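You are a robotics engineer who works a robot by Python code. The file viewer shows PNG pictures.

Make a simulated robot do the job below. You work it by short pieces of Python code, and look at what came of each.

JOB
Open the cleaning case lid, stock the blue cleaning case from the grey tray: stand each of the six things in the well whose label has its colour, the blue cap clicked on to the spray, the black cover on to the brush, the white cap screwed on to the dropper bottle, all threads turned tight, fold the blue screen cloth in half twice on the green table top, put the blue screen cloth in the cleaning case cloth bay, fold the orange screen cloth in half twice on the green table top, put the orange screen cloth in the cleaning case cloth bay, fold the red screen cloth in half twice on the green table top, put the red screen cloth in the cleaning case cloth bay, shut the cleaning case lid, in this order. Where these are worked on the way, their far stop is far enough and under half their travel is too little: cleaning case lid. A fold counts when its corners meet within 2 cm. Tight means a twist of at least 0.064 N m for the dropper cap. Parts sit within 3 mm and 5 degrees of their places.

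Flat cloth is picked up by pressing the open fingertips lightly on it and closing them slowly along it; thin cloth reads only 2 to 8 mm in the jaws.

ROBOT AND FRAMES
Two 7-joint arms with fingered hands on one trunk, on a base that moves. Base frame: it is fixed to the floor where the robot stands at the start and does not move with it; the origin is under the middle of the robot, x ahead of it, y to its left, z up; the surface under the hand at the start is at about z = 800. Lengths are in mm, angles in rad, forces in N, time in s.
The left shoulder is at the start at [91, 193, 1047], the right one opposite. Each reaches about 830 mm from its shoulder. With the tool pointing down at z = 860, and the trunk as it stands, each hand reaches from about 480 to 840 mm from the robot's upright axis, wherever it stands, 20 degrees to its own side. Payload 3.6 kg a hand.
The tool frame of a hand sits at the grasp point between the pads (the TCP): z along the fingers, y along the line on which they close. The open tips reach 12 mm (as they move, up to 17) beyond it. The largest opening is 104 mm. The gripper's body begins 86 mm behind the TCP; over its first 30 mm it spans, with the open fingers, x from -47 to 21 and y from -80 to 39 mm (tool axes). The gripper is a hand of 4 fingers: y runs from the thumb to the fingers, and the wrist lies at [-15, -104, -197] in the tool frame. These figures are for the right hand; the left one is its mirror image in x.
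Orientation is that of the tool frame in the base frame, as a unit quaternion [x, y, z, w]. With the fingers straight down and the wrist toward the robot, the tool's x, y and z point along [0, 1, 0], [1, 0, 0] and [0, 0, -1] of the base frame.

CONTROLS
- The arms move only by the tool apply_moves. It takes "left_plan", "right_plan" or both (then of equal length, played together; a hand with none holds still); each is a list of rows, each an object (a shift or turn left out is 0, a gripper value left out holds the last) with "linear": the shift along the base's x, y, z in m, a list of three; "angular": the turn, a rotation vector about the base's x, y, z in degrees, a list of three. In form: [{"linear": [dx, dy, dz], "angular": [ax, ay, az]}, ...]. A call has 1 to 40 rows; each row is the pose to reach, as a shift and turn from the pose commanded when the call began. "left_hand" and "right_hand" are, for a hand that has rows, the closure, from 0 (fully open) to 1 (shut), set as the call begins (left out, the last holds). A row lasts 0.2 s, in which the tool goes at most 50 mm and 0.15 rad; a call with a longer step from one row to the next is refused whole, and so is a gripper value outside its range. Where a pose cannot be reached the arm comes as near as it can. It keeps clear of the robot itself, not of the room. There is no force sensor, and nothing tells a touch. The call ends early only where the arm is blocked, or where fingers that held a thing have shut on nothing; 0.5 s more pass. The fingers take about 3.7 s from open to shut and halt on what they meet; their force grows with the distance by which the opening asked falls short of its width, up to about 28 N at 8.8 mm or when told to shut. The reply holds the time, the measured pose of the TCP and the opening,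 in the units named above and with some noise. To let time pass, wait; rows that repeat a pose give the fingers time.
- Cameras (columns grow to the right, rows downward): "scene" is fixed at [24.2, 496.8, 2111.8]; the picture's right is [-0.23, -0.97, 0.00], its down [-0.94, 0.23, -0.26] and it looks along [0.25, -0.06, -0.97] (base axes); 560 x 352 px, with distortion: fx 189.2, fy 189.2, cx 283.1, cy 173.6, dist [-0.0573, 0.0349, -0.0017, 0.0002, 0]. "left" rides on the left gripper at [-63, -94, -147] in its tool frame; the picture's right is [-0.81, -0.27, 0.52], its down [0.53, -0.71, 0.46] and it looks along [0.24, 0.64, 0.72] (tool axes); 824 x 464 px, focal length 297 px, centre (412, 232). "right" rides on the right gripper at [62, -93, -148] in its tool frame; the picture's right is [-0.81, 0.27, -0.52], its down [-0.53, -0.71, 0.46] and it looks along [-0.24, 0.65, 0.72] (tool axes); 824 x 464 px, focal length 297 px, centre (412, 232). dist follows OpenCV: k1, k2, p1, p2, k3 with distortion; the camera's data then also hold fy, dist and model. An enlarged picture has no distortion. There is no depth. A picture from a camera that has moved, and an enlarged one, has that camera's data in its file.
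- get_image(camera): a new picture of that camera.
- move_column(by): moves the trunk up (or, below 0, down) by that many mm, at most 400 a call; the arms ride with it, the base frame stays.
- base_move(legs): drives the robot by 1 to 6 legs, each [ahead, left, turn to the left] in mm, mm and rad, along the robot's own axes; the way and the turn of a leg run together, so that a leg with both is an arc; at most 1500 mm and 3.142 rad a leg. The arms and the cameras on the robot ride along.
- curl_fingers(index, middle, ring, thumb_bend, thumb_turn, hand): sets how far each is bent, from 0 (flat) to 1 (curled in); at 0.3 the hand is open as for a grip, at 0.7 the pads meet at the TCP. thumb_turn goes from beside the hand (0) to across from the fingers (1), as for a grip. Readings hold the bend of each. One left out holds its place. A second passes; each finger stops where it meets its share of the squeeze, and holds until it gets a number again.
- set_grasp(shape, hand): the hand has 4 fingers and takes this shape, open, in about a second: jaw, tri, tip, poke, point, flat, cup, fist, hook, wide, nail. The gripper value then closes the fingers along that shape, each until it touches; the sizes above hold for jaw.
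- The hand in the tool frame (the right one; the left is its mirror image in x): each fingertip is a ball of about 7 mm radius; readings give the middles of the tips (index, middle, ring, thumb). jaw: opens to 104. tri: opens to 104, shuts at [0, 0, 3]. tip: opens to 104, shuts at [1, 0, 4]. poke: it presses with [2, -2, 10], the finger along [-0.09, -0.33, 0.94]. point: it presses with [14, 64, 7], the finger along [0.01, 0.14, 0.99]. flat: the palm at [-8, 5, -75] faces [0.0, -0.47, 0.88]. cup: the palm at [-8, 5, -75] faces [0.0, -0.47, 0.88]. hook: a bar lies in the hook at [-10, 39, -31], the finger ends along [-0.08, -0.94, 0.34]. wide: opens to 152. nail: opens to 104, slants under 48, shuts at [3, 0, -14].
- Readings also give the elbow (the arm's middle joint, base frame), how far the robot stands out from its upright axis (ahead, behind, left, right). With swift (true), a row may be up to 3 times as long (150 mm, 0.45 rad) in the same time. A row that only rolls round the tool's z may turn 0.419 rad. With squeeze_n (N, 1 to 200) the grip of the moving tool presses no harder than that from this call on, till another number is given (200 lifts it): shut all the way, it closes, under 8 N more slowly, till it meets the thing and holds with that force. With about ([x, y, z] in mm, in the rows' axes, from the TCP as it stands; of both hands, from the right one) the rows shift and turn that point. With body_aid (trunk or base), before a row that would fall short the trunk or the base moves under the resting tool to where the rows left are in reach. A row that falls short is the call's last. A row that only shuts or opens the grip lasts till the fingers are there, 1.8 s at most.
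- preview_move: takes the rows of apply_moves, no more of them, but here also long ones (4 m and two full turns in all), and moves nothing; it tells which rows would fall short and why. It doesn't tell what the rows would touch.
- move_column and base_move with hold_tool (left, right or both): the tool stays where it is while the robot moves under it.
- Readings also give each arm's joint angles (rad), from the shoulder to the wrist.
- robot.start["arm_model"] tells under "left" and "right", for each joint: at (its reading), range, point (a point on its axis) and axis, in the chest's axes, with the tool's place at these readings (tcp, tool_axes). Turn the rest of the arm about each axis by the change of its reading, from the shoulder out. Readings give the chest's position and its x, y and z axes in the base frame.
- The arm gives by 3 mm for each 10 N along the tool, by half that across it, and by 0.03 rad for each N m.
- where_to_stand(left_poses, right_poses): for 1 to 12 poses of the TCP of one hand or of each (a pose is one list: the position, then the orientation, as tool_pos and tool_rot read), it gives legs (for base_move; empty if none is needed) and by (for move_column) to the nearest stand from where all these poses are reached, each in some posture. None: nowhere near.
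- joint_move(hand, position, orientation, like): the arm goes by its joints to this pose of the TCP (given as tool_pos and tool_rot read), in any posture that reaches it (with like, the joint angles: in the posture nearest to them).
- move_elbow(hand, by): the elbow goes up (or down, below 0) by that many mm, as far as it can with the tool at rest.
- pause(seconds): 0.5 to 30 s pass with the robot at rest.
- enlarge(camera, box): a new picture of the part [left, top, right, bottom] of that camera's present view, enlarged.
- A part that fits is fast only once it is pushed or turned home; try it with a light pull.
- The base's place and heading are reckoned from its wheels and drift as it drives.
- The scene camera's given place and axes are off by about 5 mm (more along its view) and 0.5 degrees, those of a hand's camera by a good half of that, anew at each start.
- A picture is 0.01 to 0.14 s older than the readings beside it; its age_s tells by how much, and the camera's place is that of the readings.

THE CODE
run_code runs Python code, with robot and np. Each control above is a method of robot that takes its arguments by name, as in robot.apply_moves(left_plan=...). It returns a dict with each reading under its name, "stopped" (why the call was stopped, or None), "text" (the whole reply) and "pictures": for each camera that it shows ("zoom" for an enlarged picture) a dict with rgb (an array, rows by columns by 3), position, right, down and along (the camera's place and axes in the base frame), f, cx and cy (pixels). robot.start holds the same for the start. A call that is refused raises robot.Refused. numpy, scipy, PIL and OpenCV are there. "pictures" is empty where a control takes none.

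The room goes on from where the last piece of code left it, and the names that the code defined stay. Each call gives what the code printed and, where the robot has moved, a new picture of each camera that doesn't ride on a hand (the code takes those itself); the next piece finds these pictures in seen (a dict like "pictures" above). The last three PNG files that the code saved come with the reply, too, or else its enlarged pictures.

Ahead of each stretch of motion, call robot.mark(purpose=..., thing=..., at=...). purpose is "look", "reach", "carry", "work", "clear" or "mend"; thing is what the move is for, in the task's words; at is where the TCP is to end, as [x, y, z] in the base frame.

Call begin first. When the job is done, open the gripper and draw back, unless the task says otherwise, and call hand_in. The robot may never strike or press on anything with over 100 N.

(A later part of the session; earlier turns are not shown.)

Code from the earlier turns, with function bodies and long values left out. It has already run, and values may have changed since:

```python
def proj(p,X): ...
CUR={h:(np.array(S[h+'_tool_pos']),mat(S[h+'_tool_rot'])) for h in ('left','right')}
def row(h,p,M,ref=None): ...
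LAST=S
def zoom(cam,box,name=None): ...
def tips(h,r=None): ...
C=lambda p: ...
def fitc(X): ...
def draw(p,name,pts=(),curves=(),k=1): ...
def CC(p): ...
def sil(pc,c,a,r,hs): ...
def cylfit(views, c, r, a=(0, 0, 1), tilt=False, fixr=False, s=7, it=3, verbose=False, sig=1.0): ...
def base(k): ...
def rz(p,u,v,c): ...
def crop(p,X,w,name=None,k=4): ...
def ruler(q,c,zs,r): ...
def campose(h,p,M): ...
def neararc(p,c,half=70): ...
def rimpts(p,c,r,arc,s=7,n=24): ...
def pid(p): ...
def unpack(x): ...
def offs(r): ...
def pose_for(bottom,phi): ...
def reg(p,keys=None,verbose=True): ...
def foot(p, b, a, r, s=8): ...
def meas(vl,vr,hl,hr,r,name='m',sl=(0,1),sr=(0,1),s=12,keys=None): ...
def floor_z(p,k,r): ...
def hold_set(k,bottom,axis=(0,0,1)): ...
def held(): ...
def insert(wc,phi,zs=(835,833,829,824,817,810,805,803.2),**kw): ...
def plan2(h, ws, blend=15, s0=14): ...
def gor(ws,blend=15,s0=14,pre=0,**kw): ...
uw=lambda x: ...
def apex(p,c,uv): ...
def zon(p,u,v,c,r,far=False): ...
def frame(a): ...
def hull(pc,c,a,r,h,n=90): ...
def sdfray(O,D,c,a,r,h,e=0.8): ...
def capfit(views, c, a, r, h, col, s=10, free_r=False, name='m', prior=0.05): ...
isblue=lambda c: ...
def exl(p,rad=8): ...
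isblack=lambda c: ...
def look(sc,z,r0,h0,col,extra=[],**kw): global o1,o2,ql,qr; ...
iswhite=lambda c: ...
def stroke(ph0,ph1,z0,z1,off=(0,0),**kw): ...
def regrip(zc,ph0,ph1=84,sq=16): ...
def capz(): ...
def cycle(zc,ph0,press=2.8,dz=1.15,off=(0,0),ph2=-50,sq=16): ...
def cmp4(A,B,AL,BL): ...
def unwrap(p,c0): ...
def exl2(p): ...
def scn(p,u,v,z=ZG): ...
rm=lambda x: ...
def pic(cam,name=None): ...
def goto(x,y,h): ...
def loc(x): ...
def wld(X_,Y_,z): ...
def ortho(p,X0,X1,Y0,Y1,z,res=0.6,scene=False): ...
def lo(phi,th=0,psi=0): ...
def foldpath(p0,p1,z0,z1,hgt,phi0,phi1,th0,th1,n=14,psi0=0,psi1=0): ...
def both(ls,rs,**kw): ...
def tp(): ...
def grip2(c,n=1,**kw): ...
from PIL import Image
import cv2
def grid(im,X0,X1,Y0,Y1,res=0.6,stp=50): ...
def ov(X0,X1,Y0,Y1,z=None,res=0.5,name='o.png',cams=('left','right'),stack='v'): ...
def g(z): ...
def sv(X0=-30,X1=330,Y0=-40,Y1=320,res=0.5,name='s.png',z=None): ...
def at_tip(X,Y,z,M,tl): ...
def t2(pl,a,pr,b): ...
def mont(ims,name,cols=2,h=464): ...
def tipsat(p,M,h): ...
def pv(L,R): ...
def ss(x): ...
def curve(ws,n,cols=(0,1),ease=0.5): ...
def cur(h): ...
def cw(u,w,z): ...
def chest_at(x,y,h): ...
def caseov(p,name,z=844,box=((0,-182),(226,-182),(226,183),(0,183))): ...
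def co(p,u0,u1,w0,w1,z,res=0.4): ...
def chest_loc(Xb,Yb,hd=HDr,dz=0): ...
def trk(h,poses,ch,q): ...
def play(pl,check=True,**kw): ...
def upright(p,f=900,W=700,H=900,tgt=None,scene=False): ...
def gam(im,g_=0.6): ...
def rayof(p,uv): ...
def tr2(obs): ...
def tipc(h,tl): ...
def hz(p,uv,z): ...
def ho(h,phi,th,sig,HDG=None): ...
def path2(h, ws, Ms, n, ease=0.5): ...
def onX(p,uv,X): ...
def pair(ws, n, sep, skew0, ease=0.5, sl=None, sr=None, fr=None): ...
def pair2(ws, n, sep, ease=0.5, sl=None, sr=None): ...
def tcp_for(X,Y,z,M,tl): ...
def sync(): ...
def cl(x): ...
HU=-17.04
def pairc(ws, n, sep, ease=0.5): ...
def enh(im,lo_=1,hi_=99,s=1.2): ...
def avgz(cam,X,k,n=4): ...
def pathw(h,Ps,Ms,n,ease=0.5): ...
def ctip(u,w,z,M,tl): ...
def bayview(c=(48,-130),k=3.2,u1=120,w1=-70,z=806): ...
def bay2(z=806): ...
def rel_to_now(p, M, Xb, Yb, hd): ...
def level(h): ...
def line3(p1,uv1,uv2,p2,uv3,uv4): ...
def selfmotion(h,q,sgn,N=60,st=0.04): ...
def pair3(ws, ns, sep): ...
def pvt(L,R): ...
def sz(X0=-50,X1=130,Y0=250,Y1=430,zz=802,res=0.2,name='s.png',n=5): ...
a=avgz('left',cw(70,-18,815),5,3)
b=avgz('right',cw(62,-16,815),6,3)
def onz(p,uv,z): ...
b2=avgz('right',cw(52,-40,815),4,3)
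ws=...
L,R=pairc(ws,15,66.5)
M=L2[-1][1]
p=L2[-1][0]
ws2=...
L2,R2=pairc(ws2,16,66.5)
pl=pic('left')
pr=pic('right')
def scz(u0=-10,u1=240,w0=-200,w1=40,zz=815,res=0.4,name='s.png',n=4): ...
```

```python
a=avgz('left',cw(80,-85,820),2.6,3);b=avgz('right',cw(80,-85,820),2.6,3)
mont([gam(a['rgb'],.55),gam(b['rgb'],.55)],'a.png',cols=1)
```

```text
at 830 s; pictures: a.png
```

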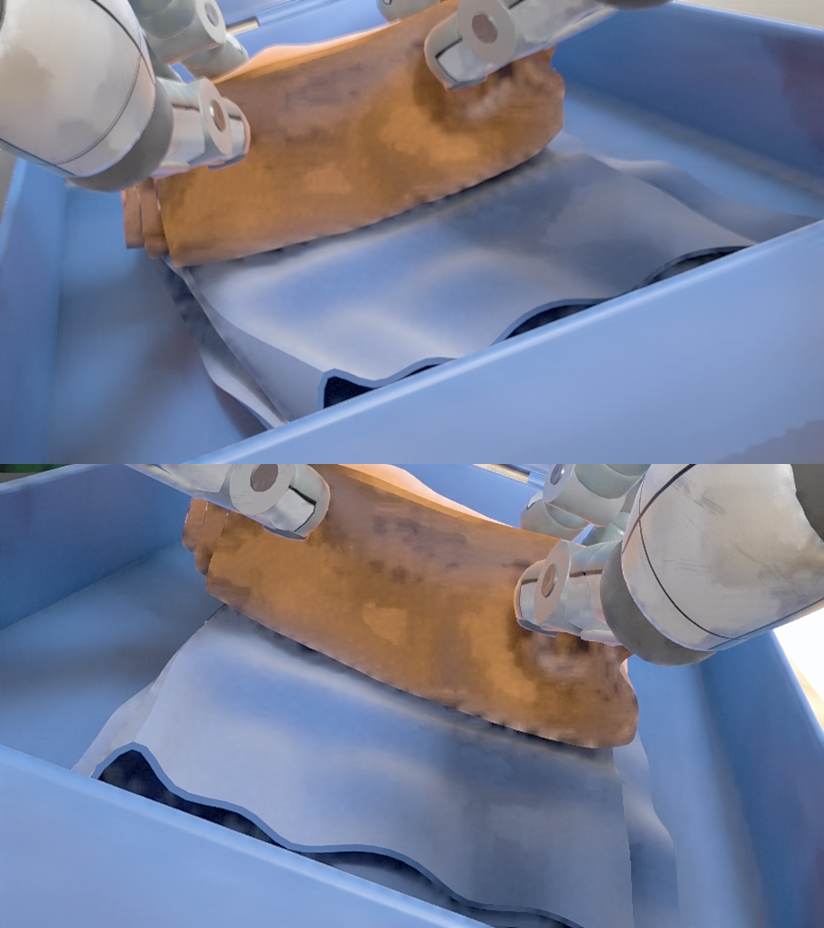

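```python
def trc(obs):
    x,e=tr2(obs);return cl(wld(*x)).round(1),e
print(trc([(C(a),(328,372)),(C(b),(130,746-464))]))
print(trc([(C(a),(560,300)),(C(b),(385,848-464))]))
print(trc([(C(a),(720,248)),(C(b),(540,912-464))]))
print(trc([(C(a),(176,263)),(C(b),(208,583-464))]))
print(cl(a['position']),cl(b['position']))
_=scz(n=6)
```

```text
(array([ 30.8, -49.3, 830.1]), array([0.9, 0.9]))
(array([ 33.8, -94.1, 826.1]), array([0.3, 0.3]))
(array([  25.7, -120.6,  831.3]), array([0.1, 0.1]))
(array([ 92.2, -27.3, 827.5]), array([0., 0.]))
[-90.77 -38.28 918.7 ] [ -90.12 -103.55  918.1 ]
at 835 s; pictures: s.png
```

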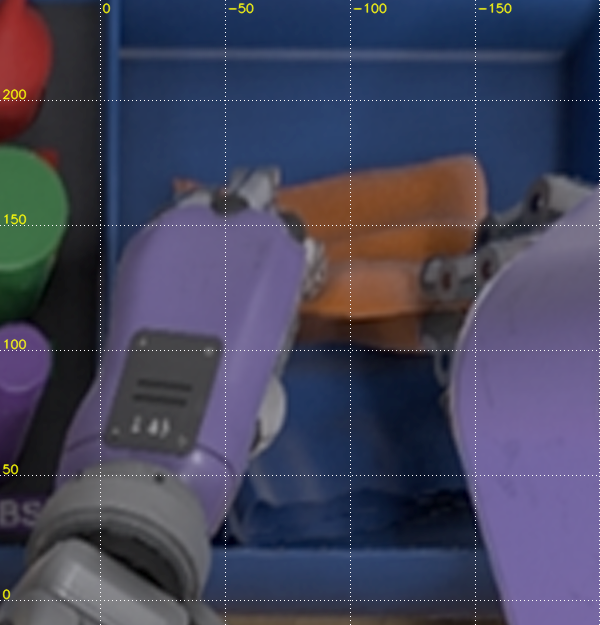

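```python
ws3=[[90,-75,871,45,25,21,0],[77,-75,861,35,24,21,0],[64,-75,850,22,23,21,0]]
L3,R3=pairc(ws3,7,66.5)
r=both(L3,R3)
a=avgz('left',cw(80,-85,820),2.0,2);b=avgz('right',cw(80,-85,820),2.0,2)
mont([gam(a['rgb'],.55),gam(b['rgb'],.55)],'a.png',cols=1)
_=scz()
```

```text
left at [ 695.7 -107.4  850.1] err [-2.16 -0.23  0.1 ] ang [ 0.18 -0.15 -0.3 ] open 0.0 t 840.7
right at [ 677.3 -169.6  849.8] err [-1.07  1.15 -0.2 ] ang [ 0.02 -0.1  -0.05] open 0.0 t 840.7
at 843 s; pictures: scene, a.png, s.png
```

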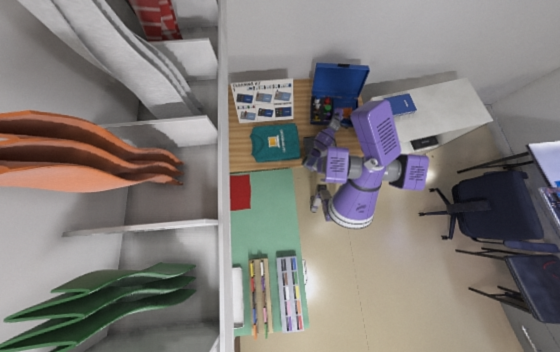

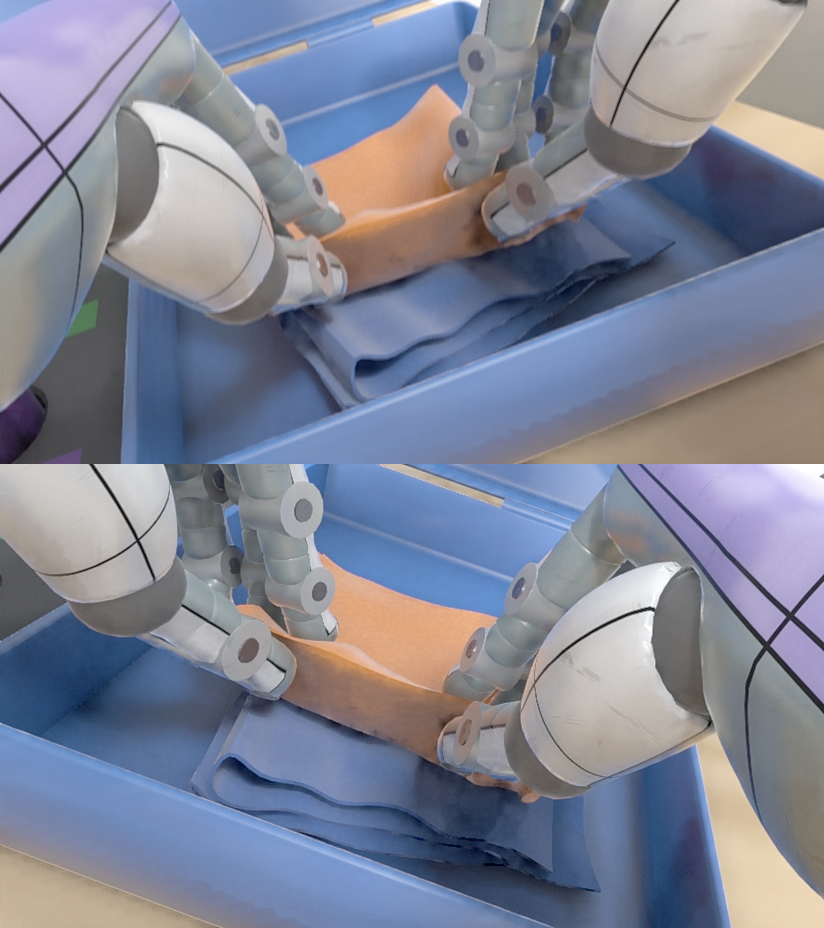

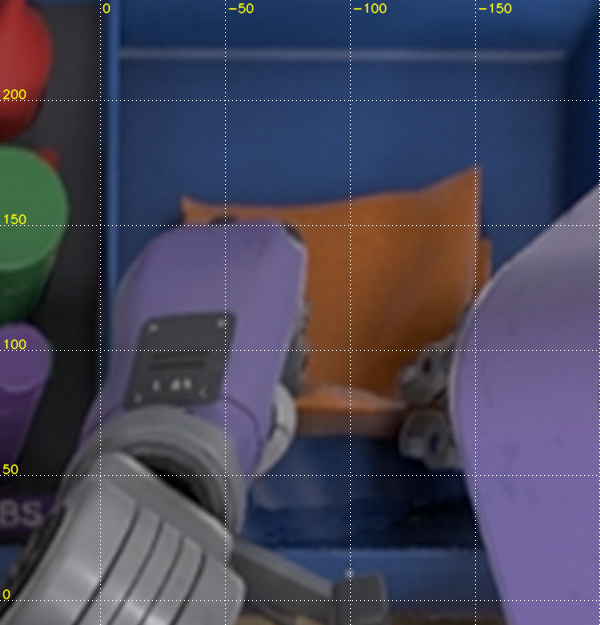

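```python
robot.mark(purpose='clear',thing='orange screen cloth',at=[float(v) for v in cw(100,-75,905)])
ws4=[[64,-75,850,22,23,21,0],[60,-75,850.5,21,23,21,0],[55,-75,852,20,23,21,0]]
L4,R4=pairc(ws4,6,66.5)
r=both(L4,R4,left_hand=0.7,right_hand=0.7)
ws5=[[55,-75,852,20,23,21,0],[52,-75,875,17,23,21,0],[75,-75,900,13,23,21,0],[110,-75,905,10,23,21,0]]
L5,R5=pairc(ws5,8,66.5)
r=both(L5[:3],R5[:3])
a=avgz('left',cw(80,-85,820),2.0,2);b=avgz('right',cw(80,-85,820),2.0,2)
mont([gam(a['rgb'],.55),gam(b['rgb'],.55)],'a.png',cols=1)
```

```text
left at [ 687.5 -104.7  851.8] err [-1.75 -0.17 -0.2 ] ang [-0.06 -0.22 -0.24] open 31.2 t 844.9
right at [ 668.6 -167.2  851.7] err [-1.17  0.91 -0.3 ] ang [ 0.22 -0.3  -0.12] open 30.4 t 844.9
left at [ 687.  -104.2  882.6] err [-1.75  0.18 -0.27] ang [ 0.22 -0.08 -0.23] open 31.2 t 846.0
right at [ 668.7 -166.8  882.9] err [-0.56  1.16  0.03] ang [ 0.04  0.03 -0.18] open 30.4 t 846.0
at 846 s; pictures: scene, a.png
```

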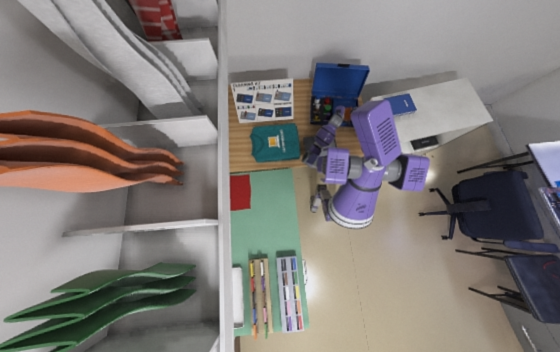

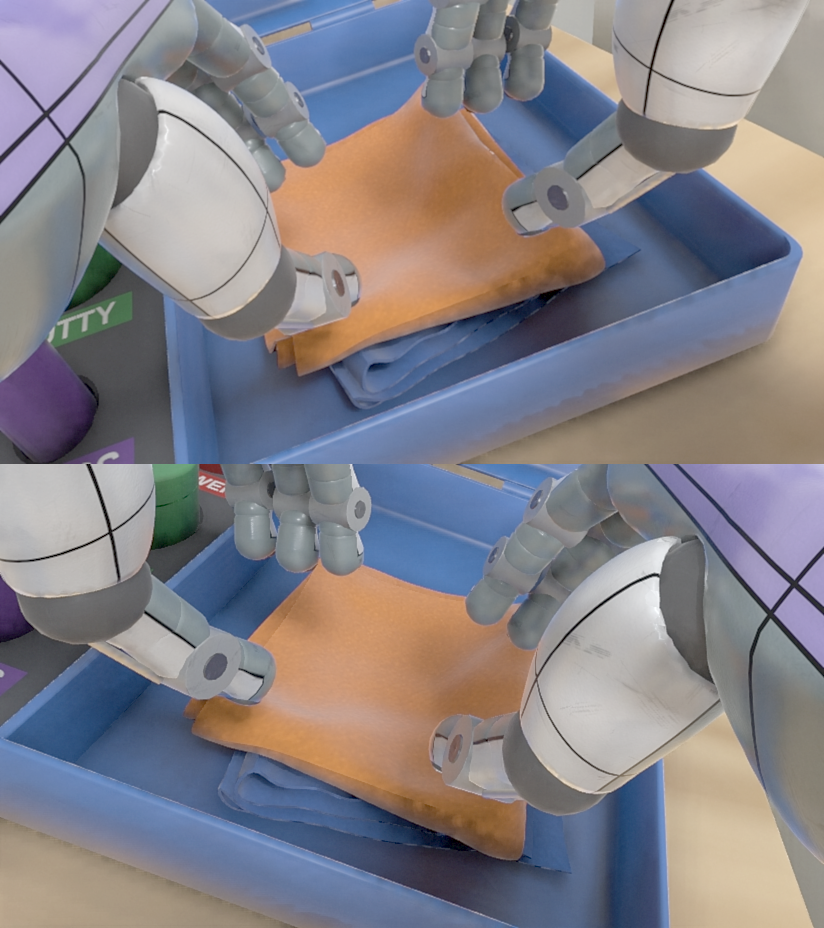

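```python
robot.mark(purpose='look',thing='orange screen cloth',at=[float(v) for v in cw(190,30,935)])
Lp=pathw('left',[cw(100,-25,920),cw(185,35,935)],[ho('left',0,12,22,HU),ho('left',-5,8,18,HU)],10)
Rp=pathw('right',[cw(90,-110,905),cw(150,-100,905)],[ho('right',0,12,21,HU),ho('right',0,8,20,HU)],10)
print(pvt(Lp,Rp))
for nm,(p,M),s in [('L',Lp[-1],1),('R',Rp[-1],-1)]:
    print(nm,'cam',cl(p+M@np.array([-63*s,-94,-147])).round(),'knuckle',cl(p+M@np.array([0,70,-60])).round())
r=both(Lp,Rp)
a=avgz('left',cw(150,-25,822),5,3);b=avgz('right',cw(150,-25,822),4,3)
mont([gam(a['rgb'],.7),gam(b['rgb'],.7)],'a.png',cols=1)
pl=avgz('left',cw(110,-80,820),2,2);pr=avgz('right',cw(110,-80,820),1.6,2)
Image.fromarray(gam(np.hstack([co(pl,10,200,-180,10,822,0.35),co(pr,10,200,-180,10,822,0.35)]),.7)).save('o.png')
```

```text
every row is in reach
L cam [  69.   31. 1080.] knuckle [ 248.   48. 1001.]
R cam [  35.  -91. 1050.] knuckle [ 211. -121.  971.]
left at [834.1 -69.8 935. ] err [-1.94 -0.56  0.  ] ang [-0.2   0.15 -0.08] open 31.2 t 848.5
right at [ 762.5 -186.8  904.9] err [-0.52  1.26 -0.1 ] ang [ 0.08 -0.08  0.07] open 30.4 t 848.5
at 848 s; pictures: scene, a.png, o.png
```

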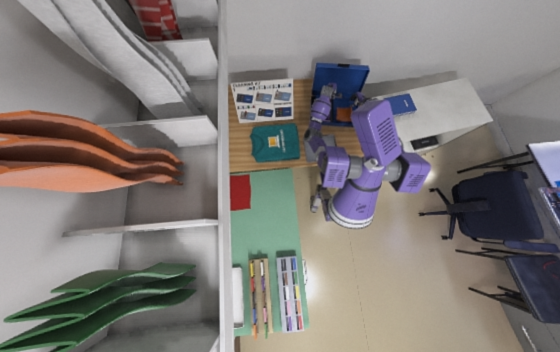

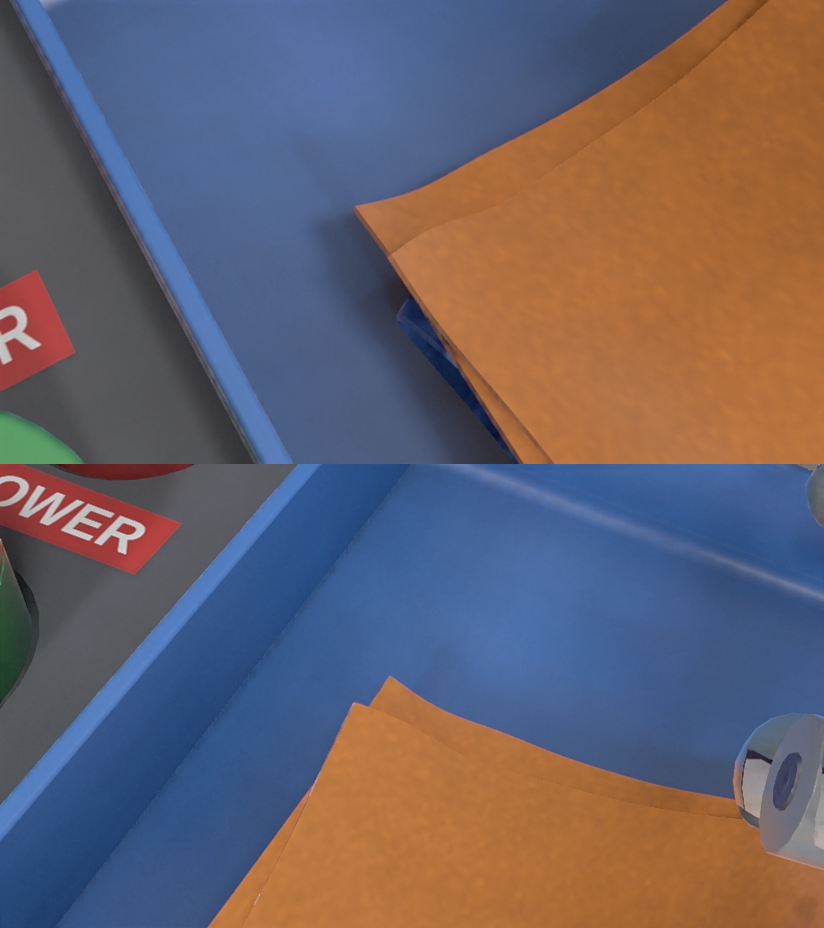

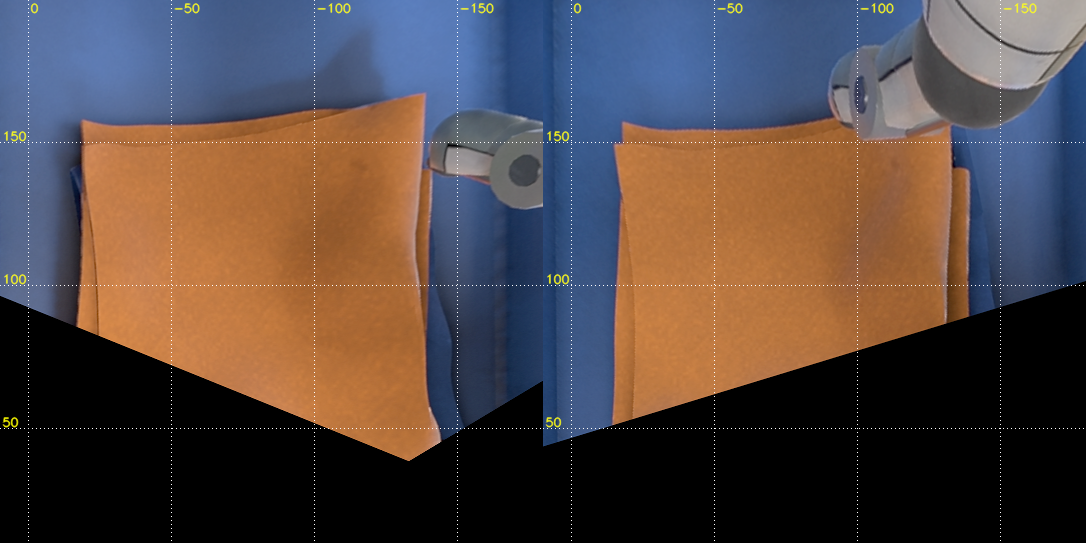

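```python
a=avgz('left',cw(135,-20,820),6,6)
im=a['rgb'][120:400,250:620];Image.fromarray(gam(cv2.resize(im,None,fx=2.6,fy=2.6,interpolation=cv2.INTER_CUBIC),.6)).save('a.png')
Image.fromarray(gam(co(a,110,170,-45,0,820,0.08),.6)).save('o.png')
_=scz(n=6)
```

```text
at 848 s; pictures: a.png, o.png, s.png
```

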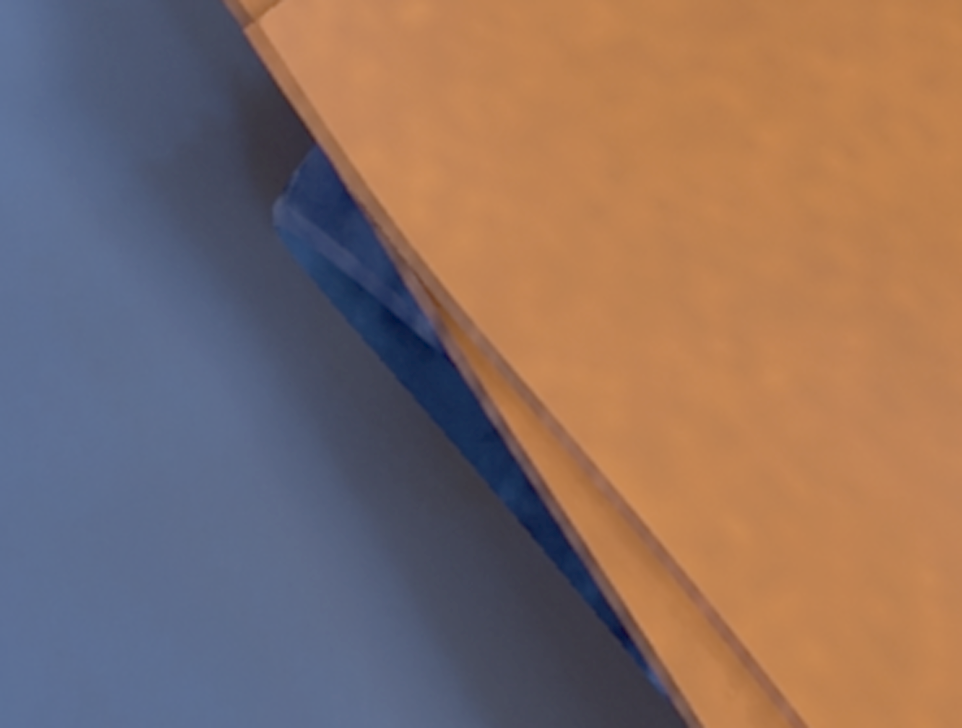

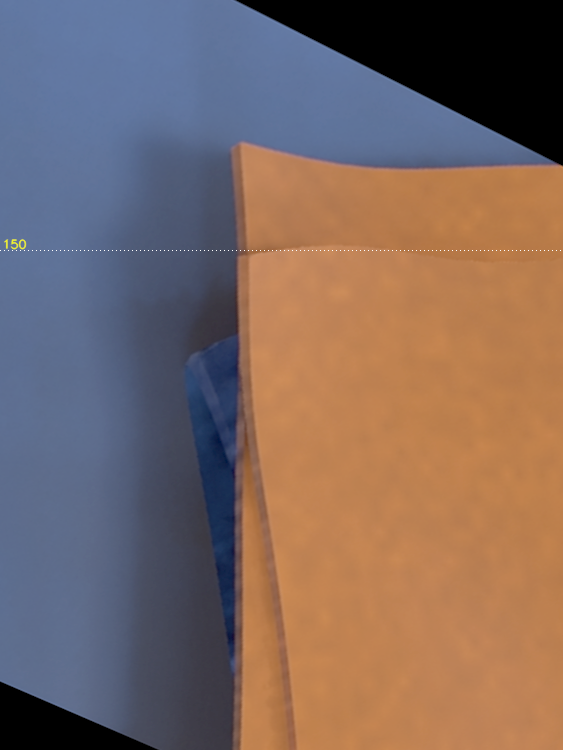

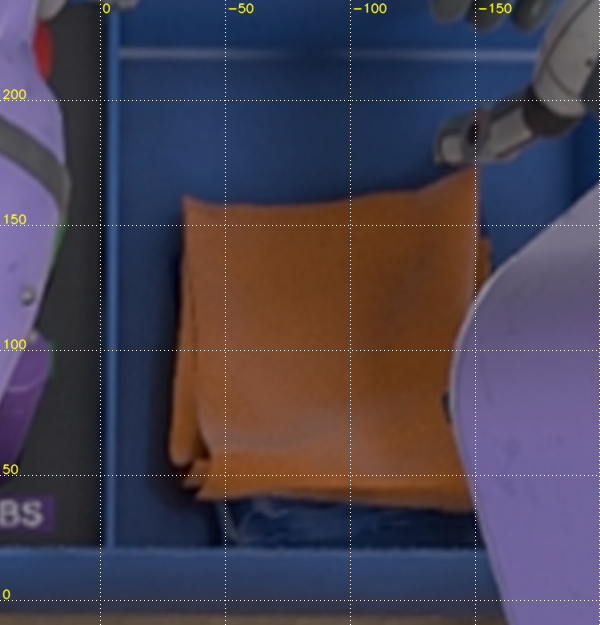

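```python
tlL=np.array([0,-34.1,2.1]);tlR=np.array([0,-34.1,2.1])
MLn=ho('left',0,18,22,HU);MRn=ho('right',0,18,20,HU)
qL=ctip(112,-42,836,MLn,tlL);qR=ctip(112,-108,838,MRn,tlR)
Lp=pathw('left',[cw(160,-25,895),qL[0]],[ho('left',0,14,21,HU),MLn],9)
Rp=pathw('right',[cw(147,-106,885),qR[0]],[ho('right',0,14,20,HU),MRn],9)
print(pvt(Lp,Rp))
robot.mark(purpose='mend',thing='orange screen cloth',at=[float(v) for v in qL[0]])
r=both(Lp,Rp,left_hand=0.5,right_hand=0.5)
def tpc():
    for h in ('left','right'): print(h,[cl(t).round(1).tolist() for t in tips(h)],LAST[h+'_opening'])
tpc()
def nv(k=2.2,c=(115,-75),z=824):
    a=avgz('left',cw(*c,z),k,3);b=avgz('right',cw(*c,z),k,3)
    mont([gam(a['rgb'],.7),gam(b['rgb'],.7)],'a.png',cols=1)
    Image.fromarray(gam(np.hstack([co(a,10,200,-180,10,z,0.35),co(b,10,200,-180,10,z,0.35)]),.7)).save('o.png');return a,b
a,b=nv(1.8)
```

```text
every row is in reach
left at [ 772.3 -130.4  847.9] err [-2.04 -0.35 -0.49] ang [ 0.3  -0.12 -0.03] open 50.7 t 850.8
right at [ 753.3 -193.6  849.7] err [-1.25  0.99 -0.71] ang [0.21 0.09 0.04] open 50.2 t 850.8
left [[173.8, -49.1, 856.6], [176.0, -33.2, 850.5], [177.8, -17.2, 848.7], [110.2, -43.8, 835.3]] 50.7
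right [[173.7, -100.6, 858.0], [175.4, -117.3, 852.7], [176.2, -133.2, 851.5], [111.4, -107.2, 836.2]] 50.2
at 851 s; pictures: scene, a.png, o.png
```

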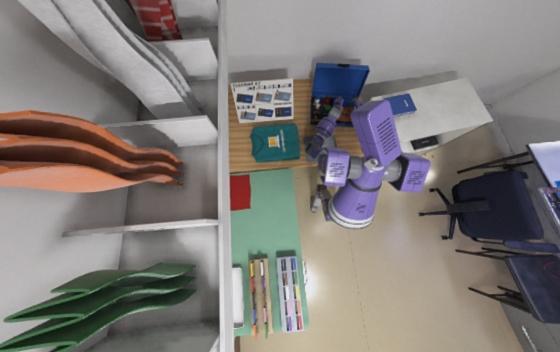

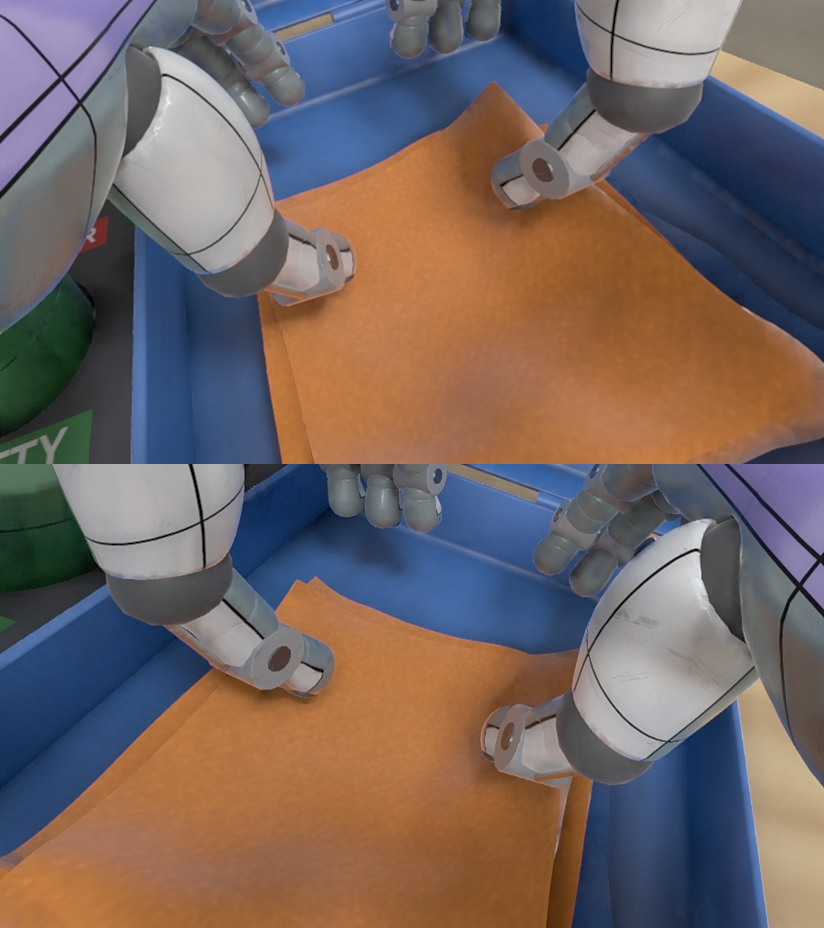

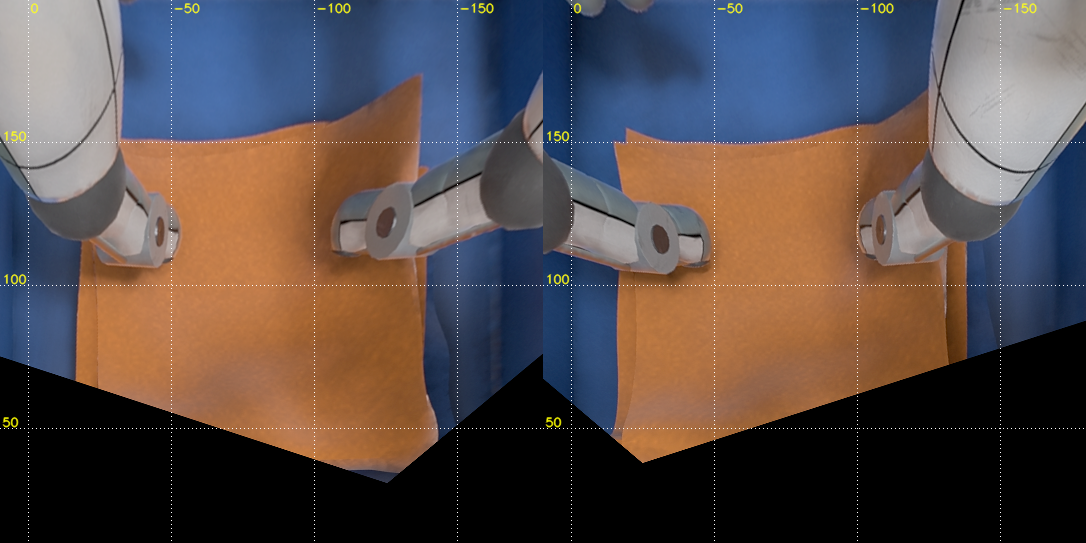

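```python
seq=[(112,4),(112,1),(111,0),(109,0),(107,0),(105,0),(103,0)]
r=both([ctip(u,-42,829.3+d,MLn,tlL) for u,d in seq],[ctip(u,-108,831+d,MRn,tlR) for u,d in seq])
tpc();a,b=nv(1.8)
```

```text
left at [ 763.5 -127.6  841.6] err [-2.24 -0.19 -0.09] ang [ 0.3  -0.12 -0.03] open 50.7 t 852.6
right at [ 744.7 -191.1  843.4] err [-1.25  0.85 -0.01] ang [0.27 0.   0.04] open 50.2 t 852.6
left [[164.6, -49.0, 850.3], [166.7, -33.1, 844.2], [168.6, -17.1, 842.4], [101.0, -43.7, 829.0]] 50.7
right [[164.7, -100.7, 851.8], [166.4, -117.4, 846.4], [167.2, -133.3, 845.2], [102.5, -107.3, 829.8]] 50.2
at 853 s; pictures: scene, a.png, o.png
```

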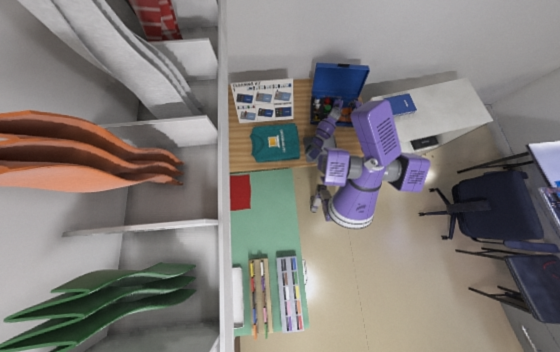

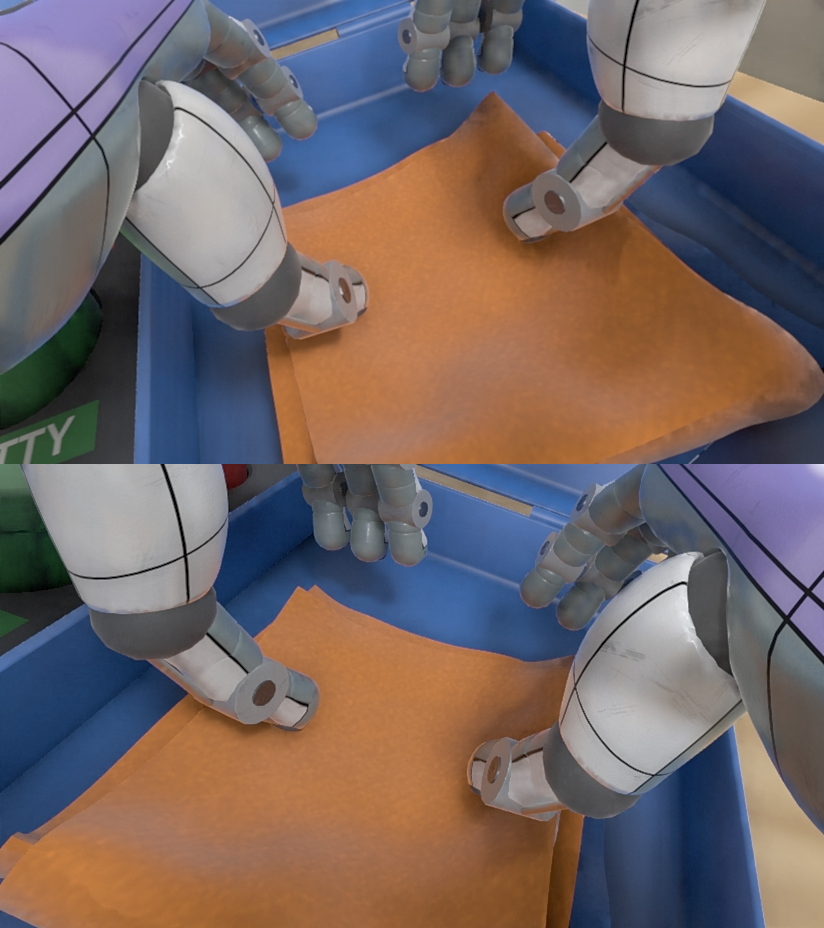

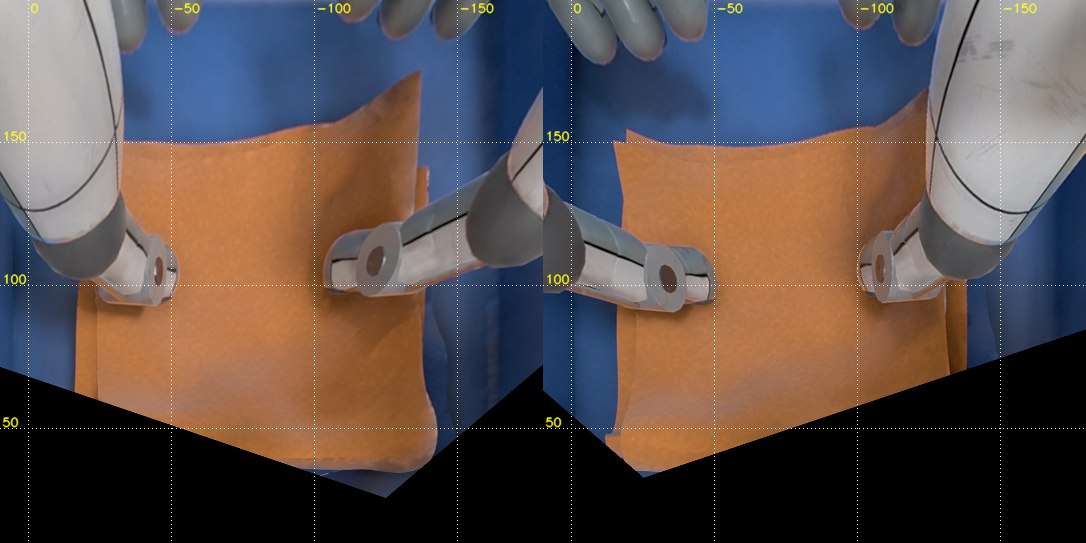

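```python
seq=[(104,1.5),(104,0),(102,0),(100,0),(98,0),(96,0)]
r=both([ctip(u,-42,826.3+d,MLn,tlL) for u,d in seq],[ctip(u,-108,827.3+d,MRn,tlR) for u,d in seq])
tpc();a,b=nv(1.8)
```

```text
left at [ 757.1 -125.4  838.1] err [-1.94 -0.04 -0.59] ang [ 0.3  -0.12 -0.03] open 50.7 t 854.2
right at [ 737.6 -189.2  839.4] err [-1.66  0.7  -0.31] ang [0.21 0.09 0.04] open 50.2 t 854.2
left [[157.8, -48.8, 846.8], [160.0, -32.8, 840.7], [161.8, -16.8, 838.9], [94.2, -43.4, 825.5]] 50.7
right [[157.4, -101.0, 847.7], [159.1, -117.7, 842.4], [159.9, -133.6, 841.2], [95.1, -107.6, 825.9]] 50.2
at 854 s; pictures: scene, a.png, o.png
```

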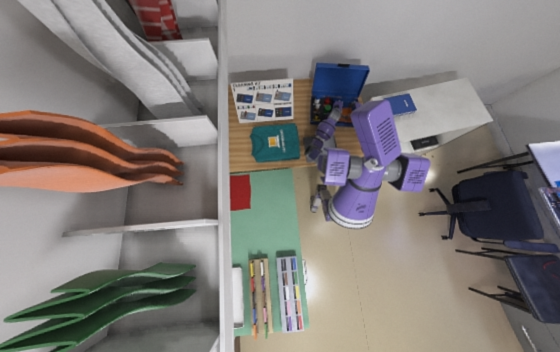

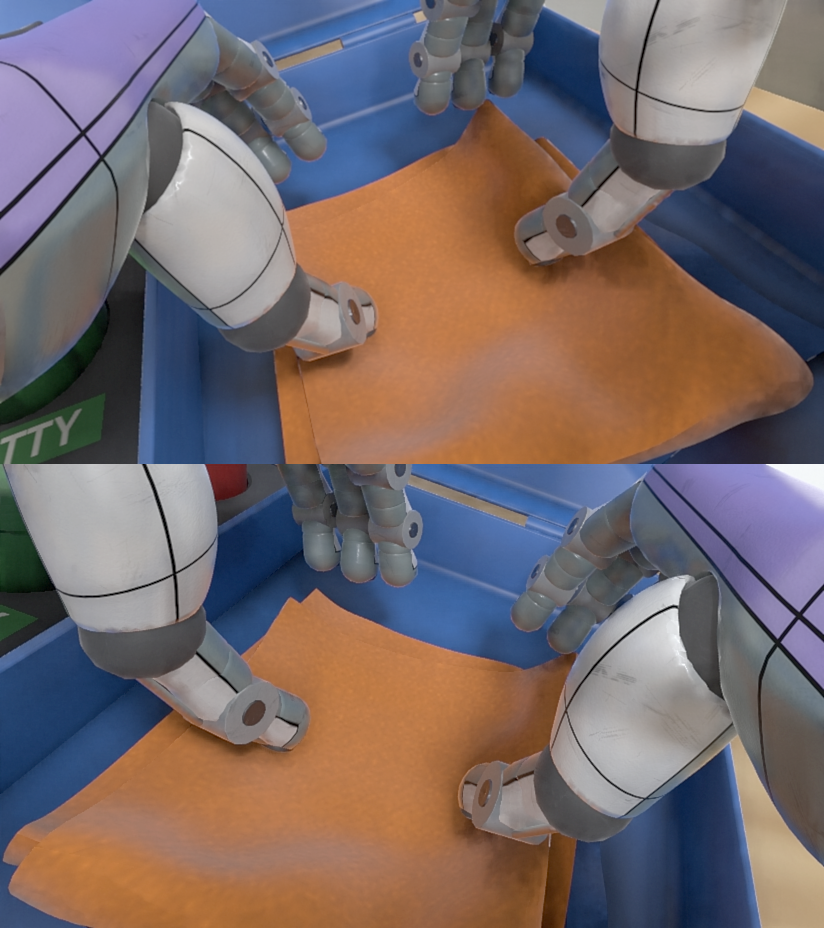

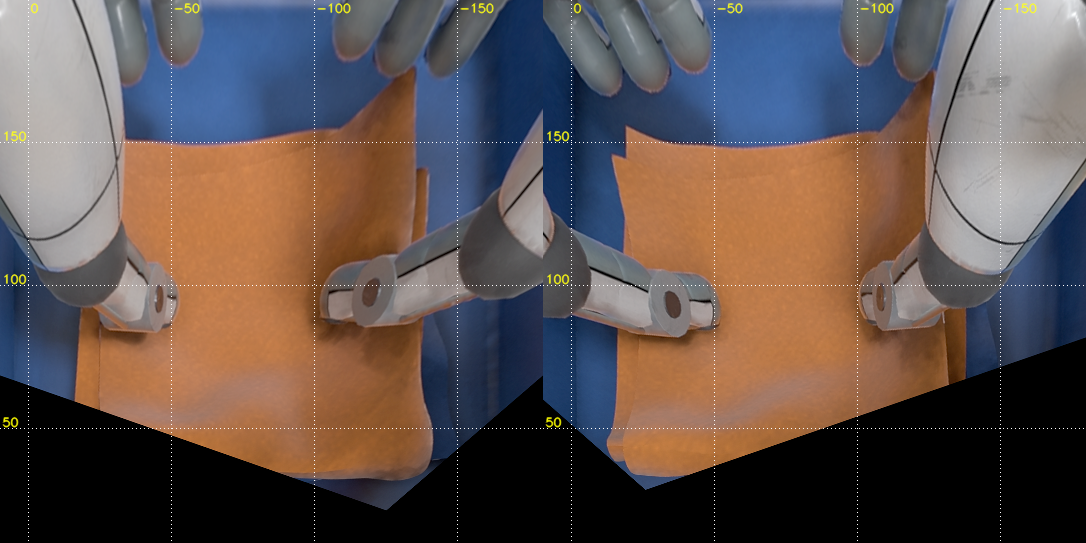

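```python
seq=[(96,1.5),(96,0),(96,0),(94,0),(92,0),(90,0),(88,0)]
r=both([ctip(u,-42,823.2+d,MLn,tlL) for u,d in seq],[ctip(u,-108,824+d,MRn,tlR) for u,d in seq])
tpc();a,b=nv(1.8)
```

```text
left at [ 750.  -123.   835.7] err [-1.39  0.02  0.11] ang [ 0.3  -0.12 -0.03] open 51.5 t 856.0
right at [ 730.3 -186.6  836.2] err [-1.31  0.96 -0.21] ang [0.21 0.09 0.04] open 50.2 t 856.0
left [[150.3, -48.6, 844.4], [152.5, -32.6, 838.3], [154.4, -16.6, 836.5], [86.7, -43.2, 823.1]] 51.5
right [[149.7, -100.7, 844.5], [151.4, -117.3, 839.2], [152.2, -133.2, 838.0], [87.3, -107.3, 822.7]] 50.2
at 856 s; pictures: scene, a.png, o.png
```

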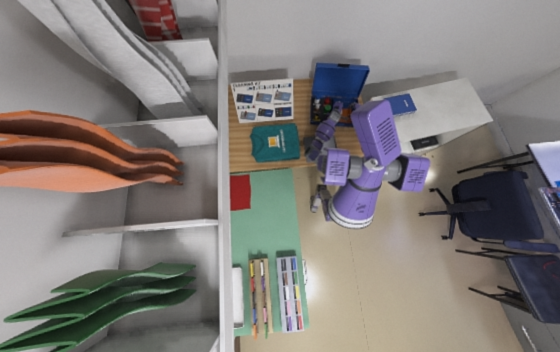

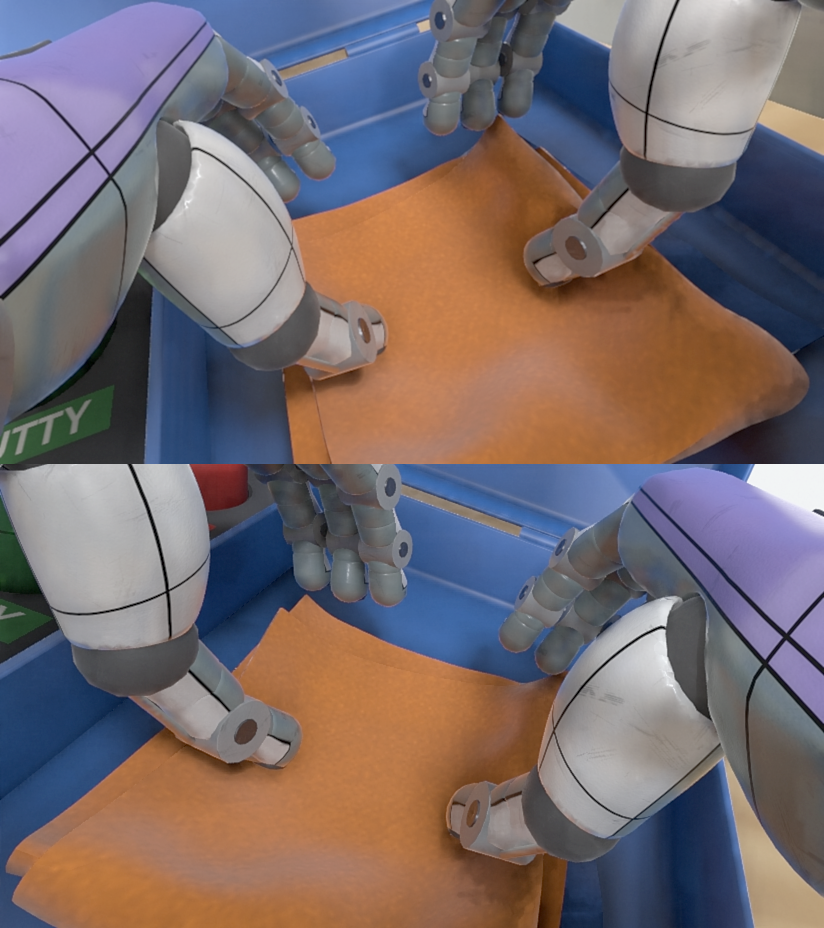

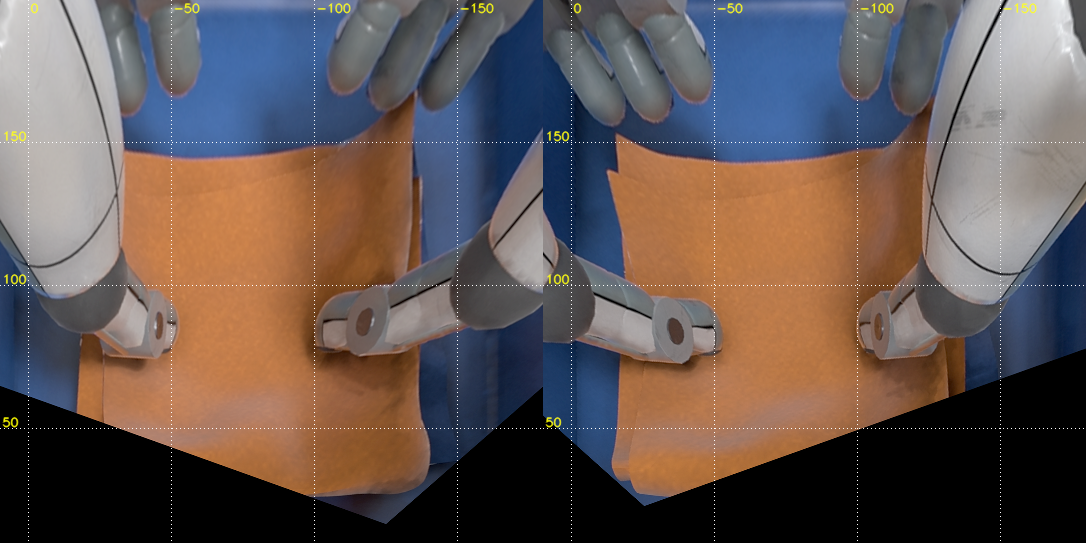

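```python
robot.mark(purpose='look',thing='orange screen cloth',at=[float(v) for v in cw(165,5,935)])
Mv=ho('left',-50,28,18,HU)
Lp=pathw('left',[CUR['left'][0]+[0,0,25],cw(140,-25,910),cw(165,5,935)],[MLn,ho('left',-20,22,20,HU),Mv],11)
Rp=pathw('right',[CUR['right'][0]+[0,0,25],cw(130,-125,900)],[MRn,ho('right',0,14,20,HU)],11)
print(pvt(Lp,Rp))
for p,M in Lp: print(cl(p).round(),'cam',cl(p+M@np.array([-63,-94,-147])).round(),'ring',cl(p+M@np.array([27,34,0])).round(),'thumb',cl(p+M@tlL).round())
```

```text
every row is in reach
[120. -41. 847.] cam [-19. -45. 970.] ring [155. -16. 847.] thumb [ 88. -42. 834.]
[120. -41. 860.] cam [-19. -45. 983.] ring [155. -16. 861.] thumb [ 88. -42. 847.]
[121. -40. 873.] cam [-19. -34. 994.] ring [158. -18. 875.] thumb [ 90. -39. 860.]
[126. -37. 886.] cam [ -16.  -20. 1005.] ring [165. -17. 889.] thumb [ 95. -33. 873.]
[133. -31. 899.] cam [  -9.   -3. 1015.] ring [173. -15. 902.] thumb [102. -24. 885.]
[139. -25. 909.] cam [  -2.   15. 1022.] ring [181. -13. 913.] thumb [110. -16. 895.]
[145. -20. 918.] cam [   8.   40. 1027.] ring [188. -13. 923.] thumb [118.  -6. 902.]
[151. -13. 924.] cam [  19.   64. 1029.] ring [194. -11. 931.] thumb [126.   4. 908.]
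[157.  -6. 930.] cam [  31.   86. 1031.] ring [199.  -9. 937.] thumb [134.  13. 913.]
[161.   0. 933.] cam [  43.  104. 1032.] ring [204.  -6. 941.] thumb [141.  21. 916.]
[165.   5. 935.] cam [  52.  117. 1031.] ring [206.  -4. 944.] thumb [146.  27. 917.]
at 856 s; pictures: scene
```

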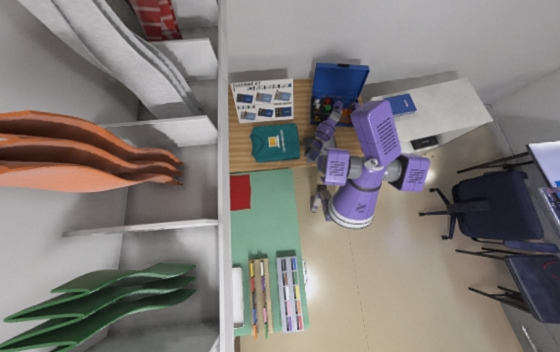

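```python
ref=pic('left');p0,M0=ref['tool'];B0=M0.T@np.array([ref['right'],ref['down'],ref['along']]).T;c0=M0.T@(ref['position']-p0)
def vproj(p,M,X):
    c=p+M@c0;d=(M@B0).T@(X-c);return (412+297*d[0]/d[2],232+297*d[1]/d[2])
for (u,w,z,ph,th,sg) in [(160,15,930,-65,35,18),(160,25,930,-60,28,18),(170,40,925,-60,25,15),(175,30,925,-55,30,15),(150,50,925,-70,25,15)]:
    M=ho('left',ph,th,sg,HU);p=cw(u,w,z);c=cl(p+M@c0)
    print((u,w,z,ph,th,sg),'cam',c.round(),'elev',np.degrees(np.arctan2(c[2]-818,c[1]+20)).round(),[np.round(vproj(p,M,cw(uu,-20,818))) for uu in (30,100,150)],'thumb z',(p+M@tlL)[2].round(),robot.preview_move(left_plan=[row('left',p,M)])['text'].split('\n')[0][:60])
```

```text
(160, 15, 930, -65, 35, 18) cam [  76.  161. 1007.] elev 46.0 [array([672., 377.]), array([552., 380.]), array([485., 381.])] thumb z 909.0 left hand would fall short: row 1 (row 1: the arm is stretch
(160, 25, 930, -60, 28, 18) cam [  69.  154. 1027.] elev 50.0 [array([660., 367.]), array([547., 361.]), array([484., 357.])] thumb z 912.0 left hand would fall short: row 1 (row 1: the arm is stretch
(170, 40, 925, -60, 25, 15) cam [  74.  160. 1029.] elev 50.0 [array([675., 334.]), array([562., 331.]), array([499., 330.])] thumb z 909.0 left hand would fall short: row 1 (row 1: the arm is stretch
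(175, 30, 925, -55, 30, 15) cam [  64.  148. 1016.] elev 50.0 [array([722., 372.]), array([584., 359.]), array([514., 352.])] thumb z 906.0 every row is in reach
(150, 50, 925, -70, 25, 15) cam [  77.  185. 1029.] elev 46.0 [array([609., 303.]), array([521., 315.]), array([467., 322.])] thumb z 909.0 left hand would fall short: row 1 (row 1: the arm is stretch
at 856 s; pictures: scene
```

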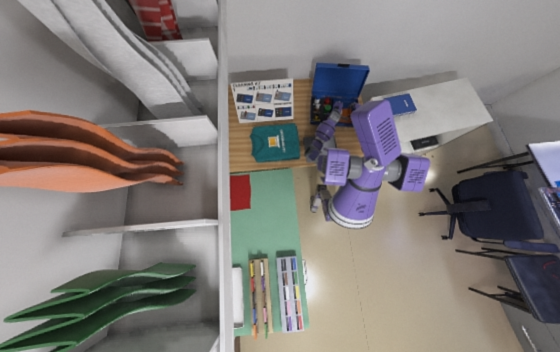

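```python
Mv=ho('left',-54,30,15,HU)
Lp=pathw('left',[CUR['left'][0]+[0,0,25],cw(140,-20,912),cw(168,25,927)],[MLn,ho('left',-20,22,20,HU),Mv],12)
Rp=pathw('right',[CUR['right'][0]+[0,0,25],cw(125,-135,895)],[MRn,ho('right',0,14,20,HU)],12)
print(pvt(Lp,Rp))
r=both(Lp,Rp)
a=avgz('left',cw(90,-20,820),3.2,5);Image.fromarray(gam(a['rgb'],.6)).save('a.png')
a2=avgz('left',cw(130,-20,820),6,5);a3=avgz('left',cw(50,-20,820),6,5);mont([gam(a2['rgb'],.55),gam(a3['rgb'],.55)],'b.png',cols=1)
b=avgz('right',cw(95,-85,822),1.7,3);Image.fromarray(gam(co(b,10,200,-180,10,822,0.3),.7)).save('o.png')
```

```text
every row is in reach
left at [815.  -73.8 927. ] err [-1.85  0.02  0.  ] ang [ 0.04 -0.39 -0.07] open 52.3 t 859.0
right at [ 727.7 -213.2  894.6] err [-1.16  1.   -0.4 ] ang [-0.1  -0.24 -0.04] open 50.2 t 859.0
at 859 s; pictures: scene, a.png, b.png, o.png
```

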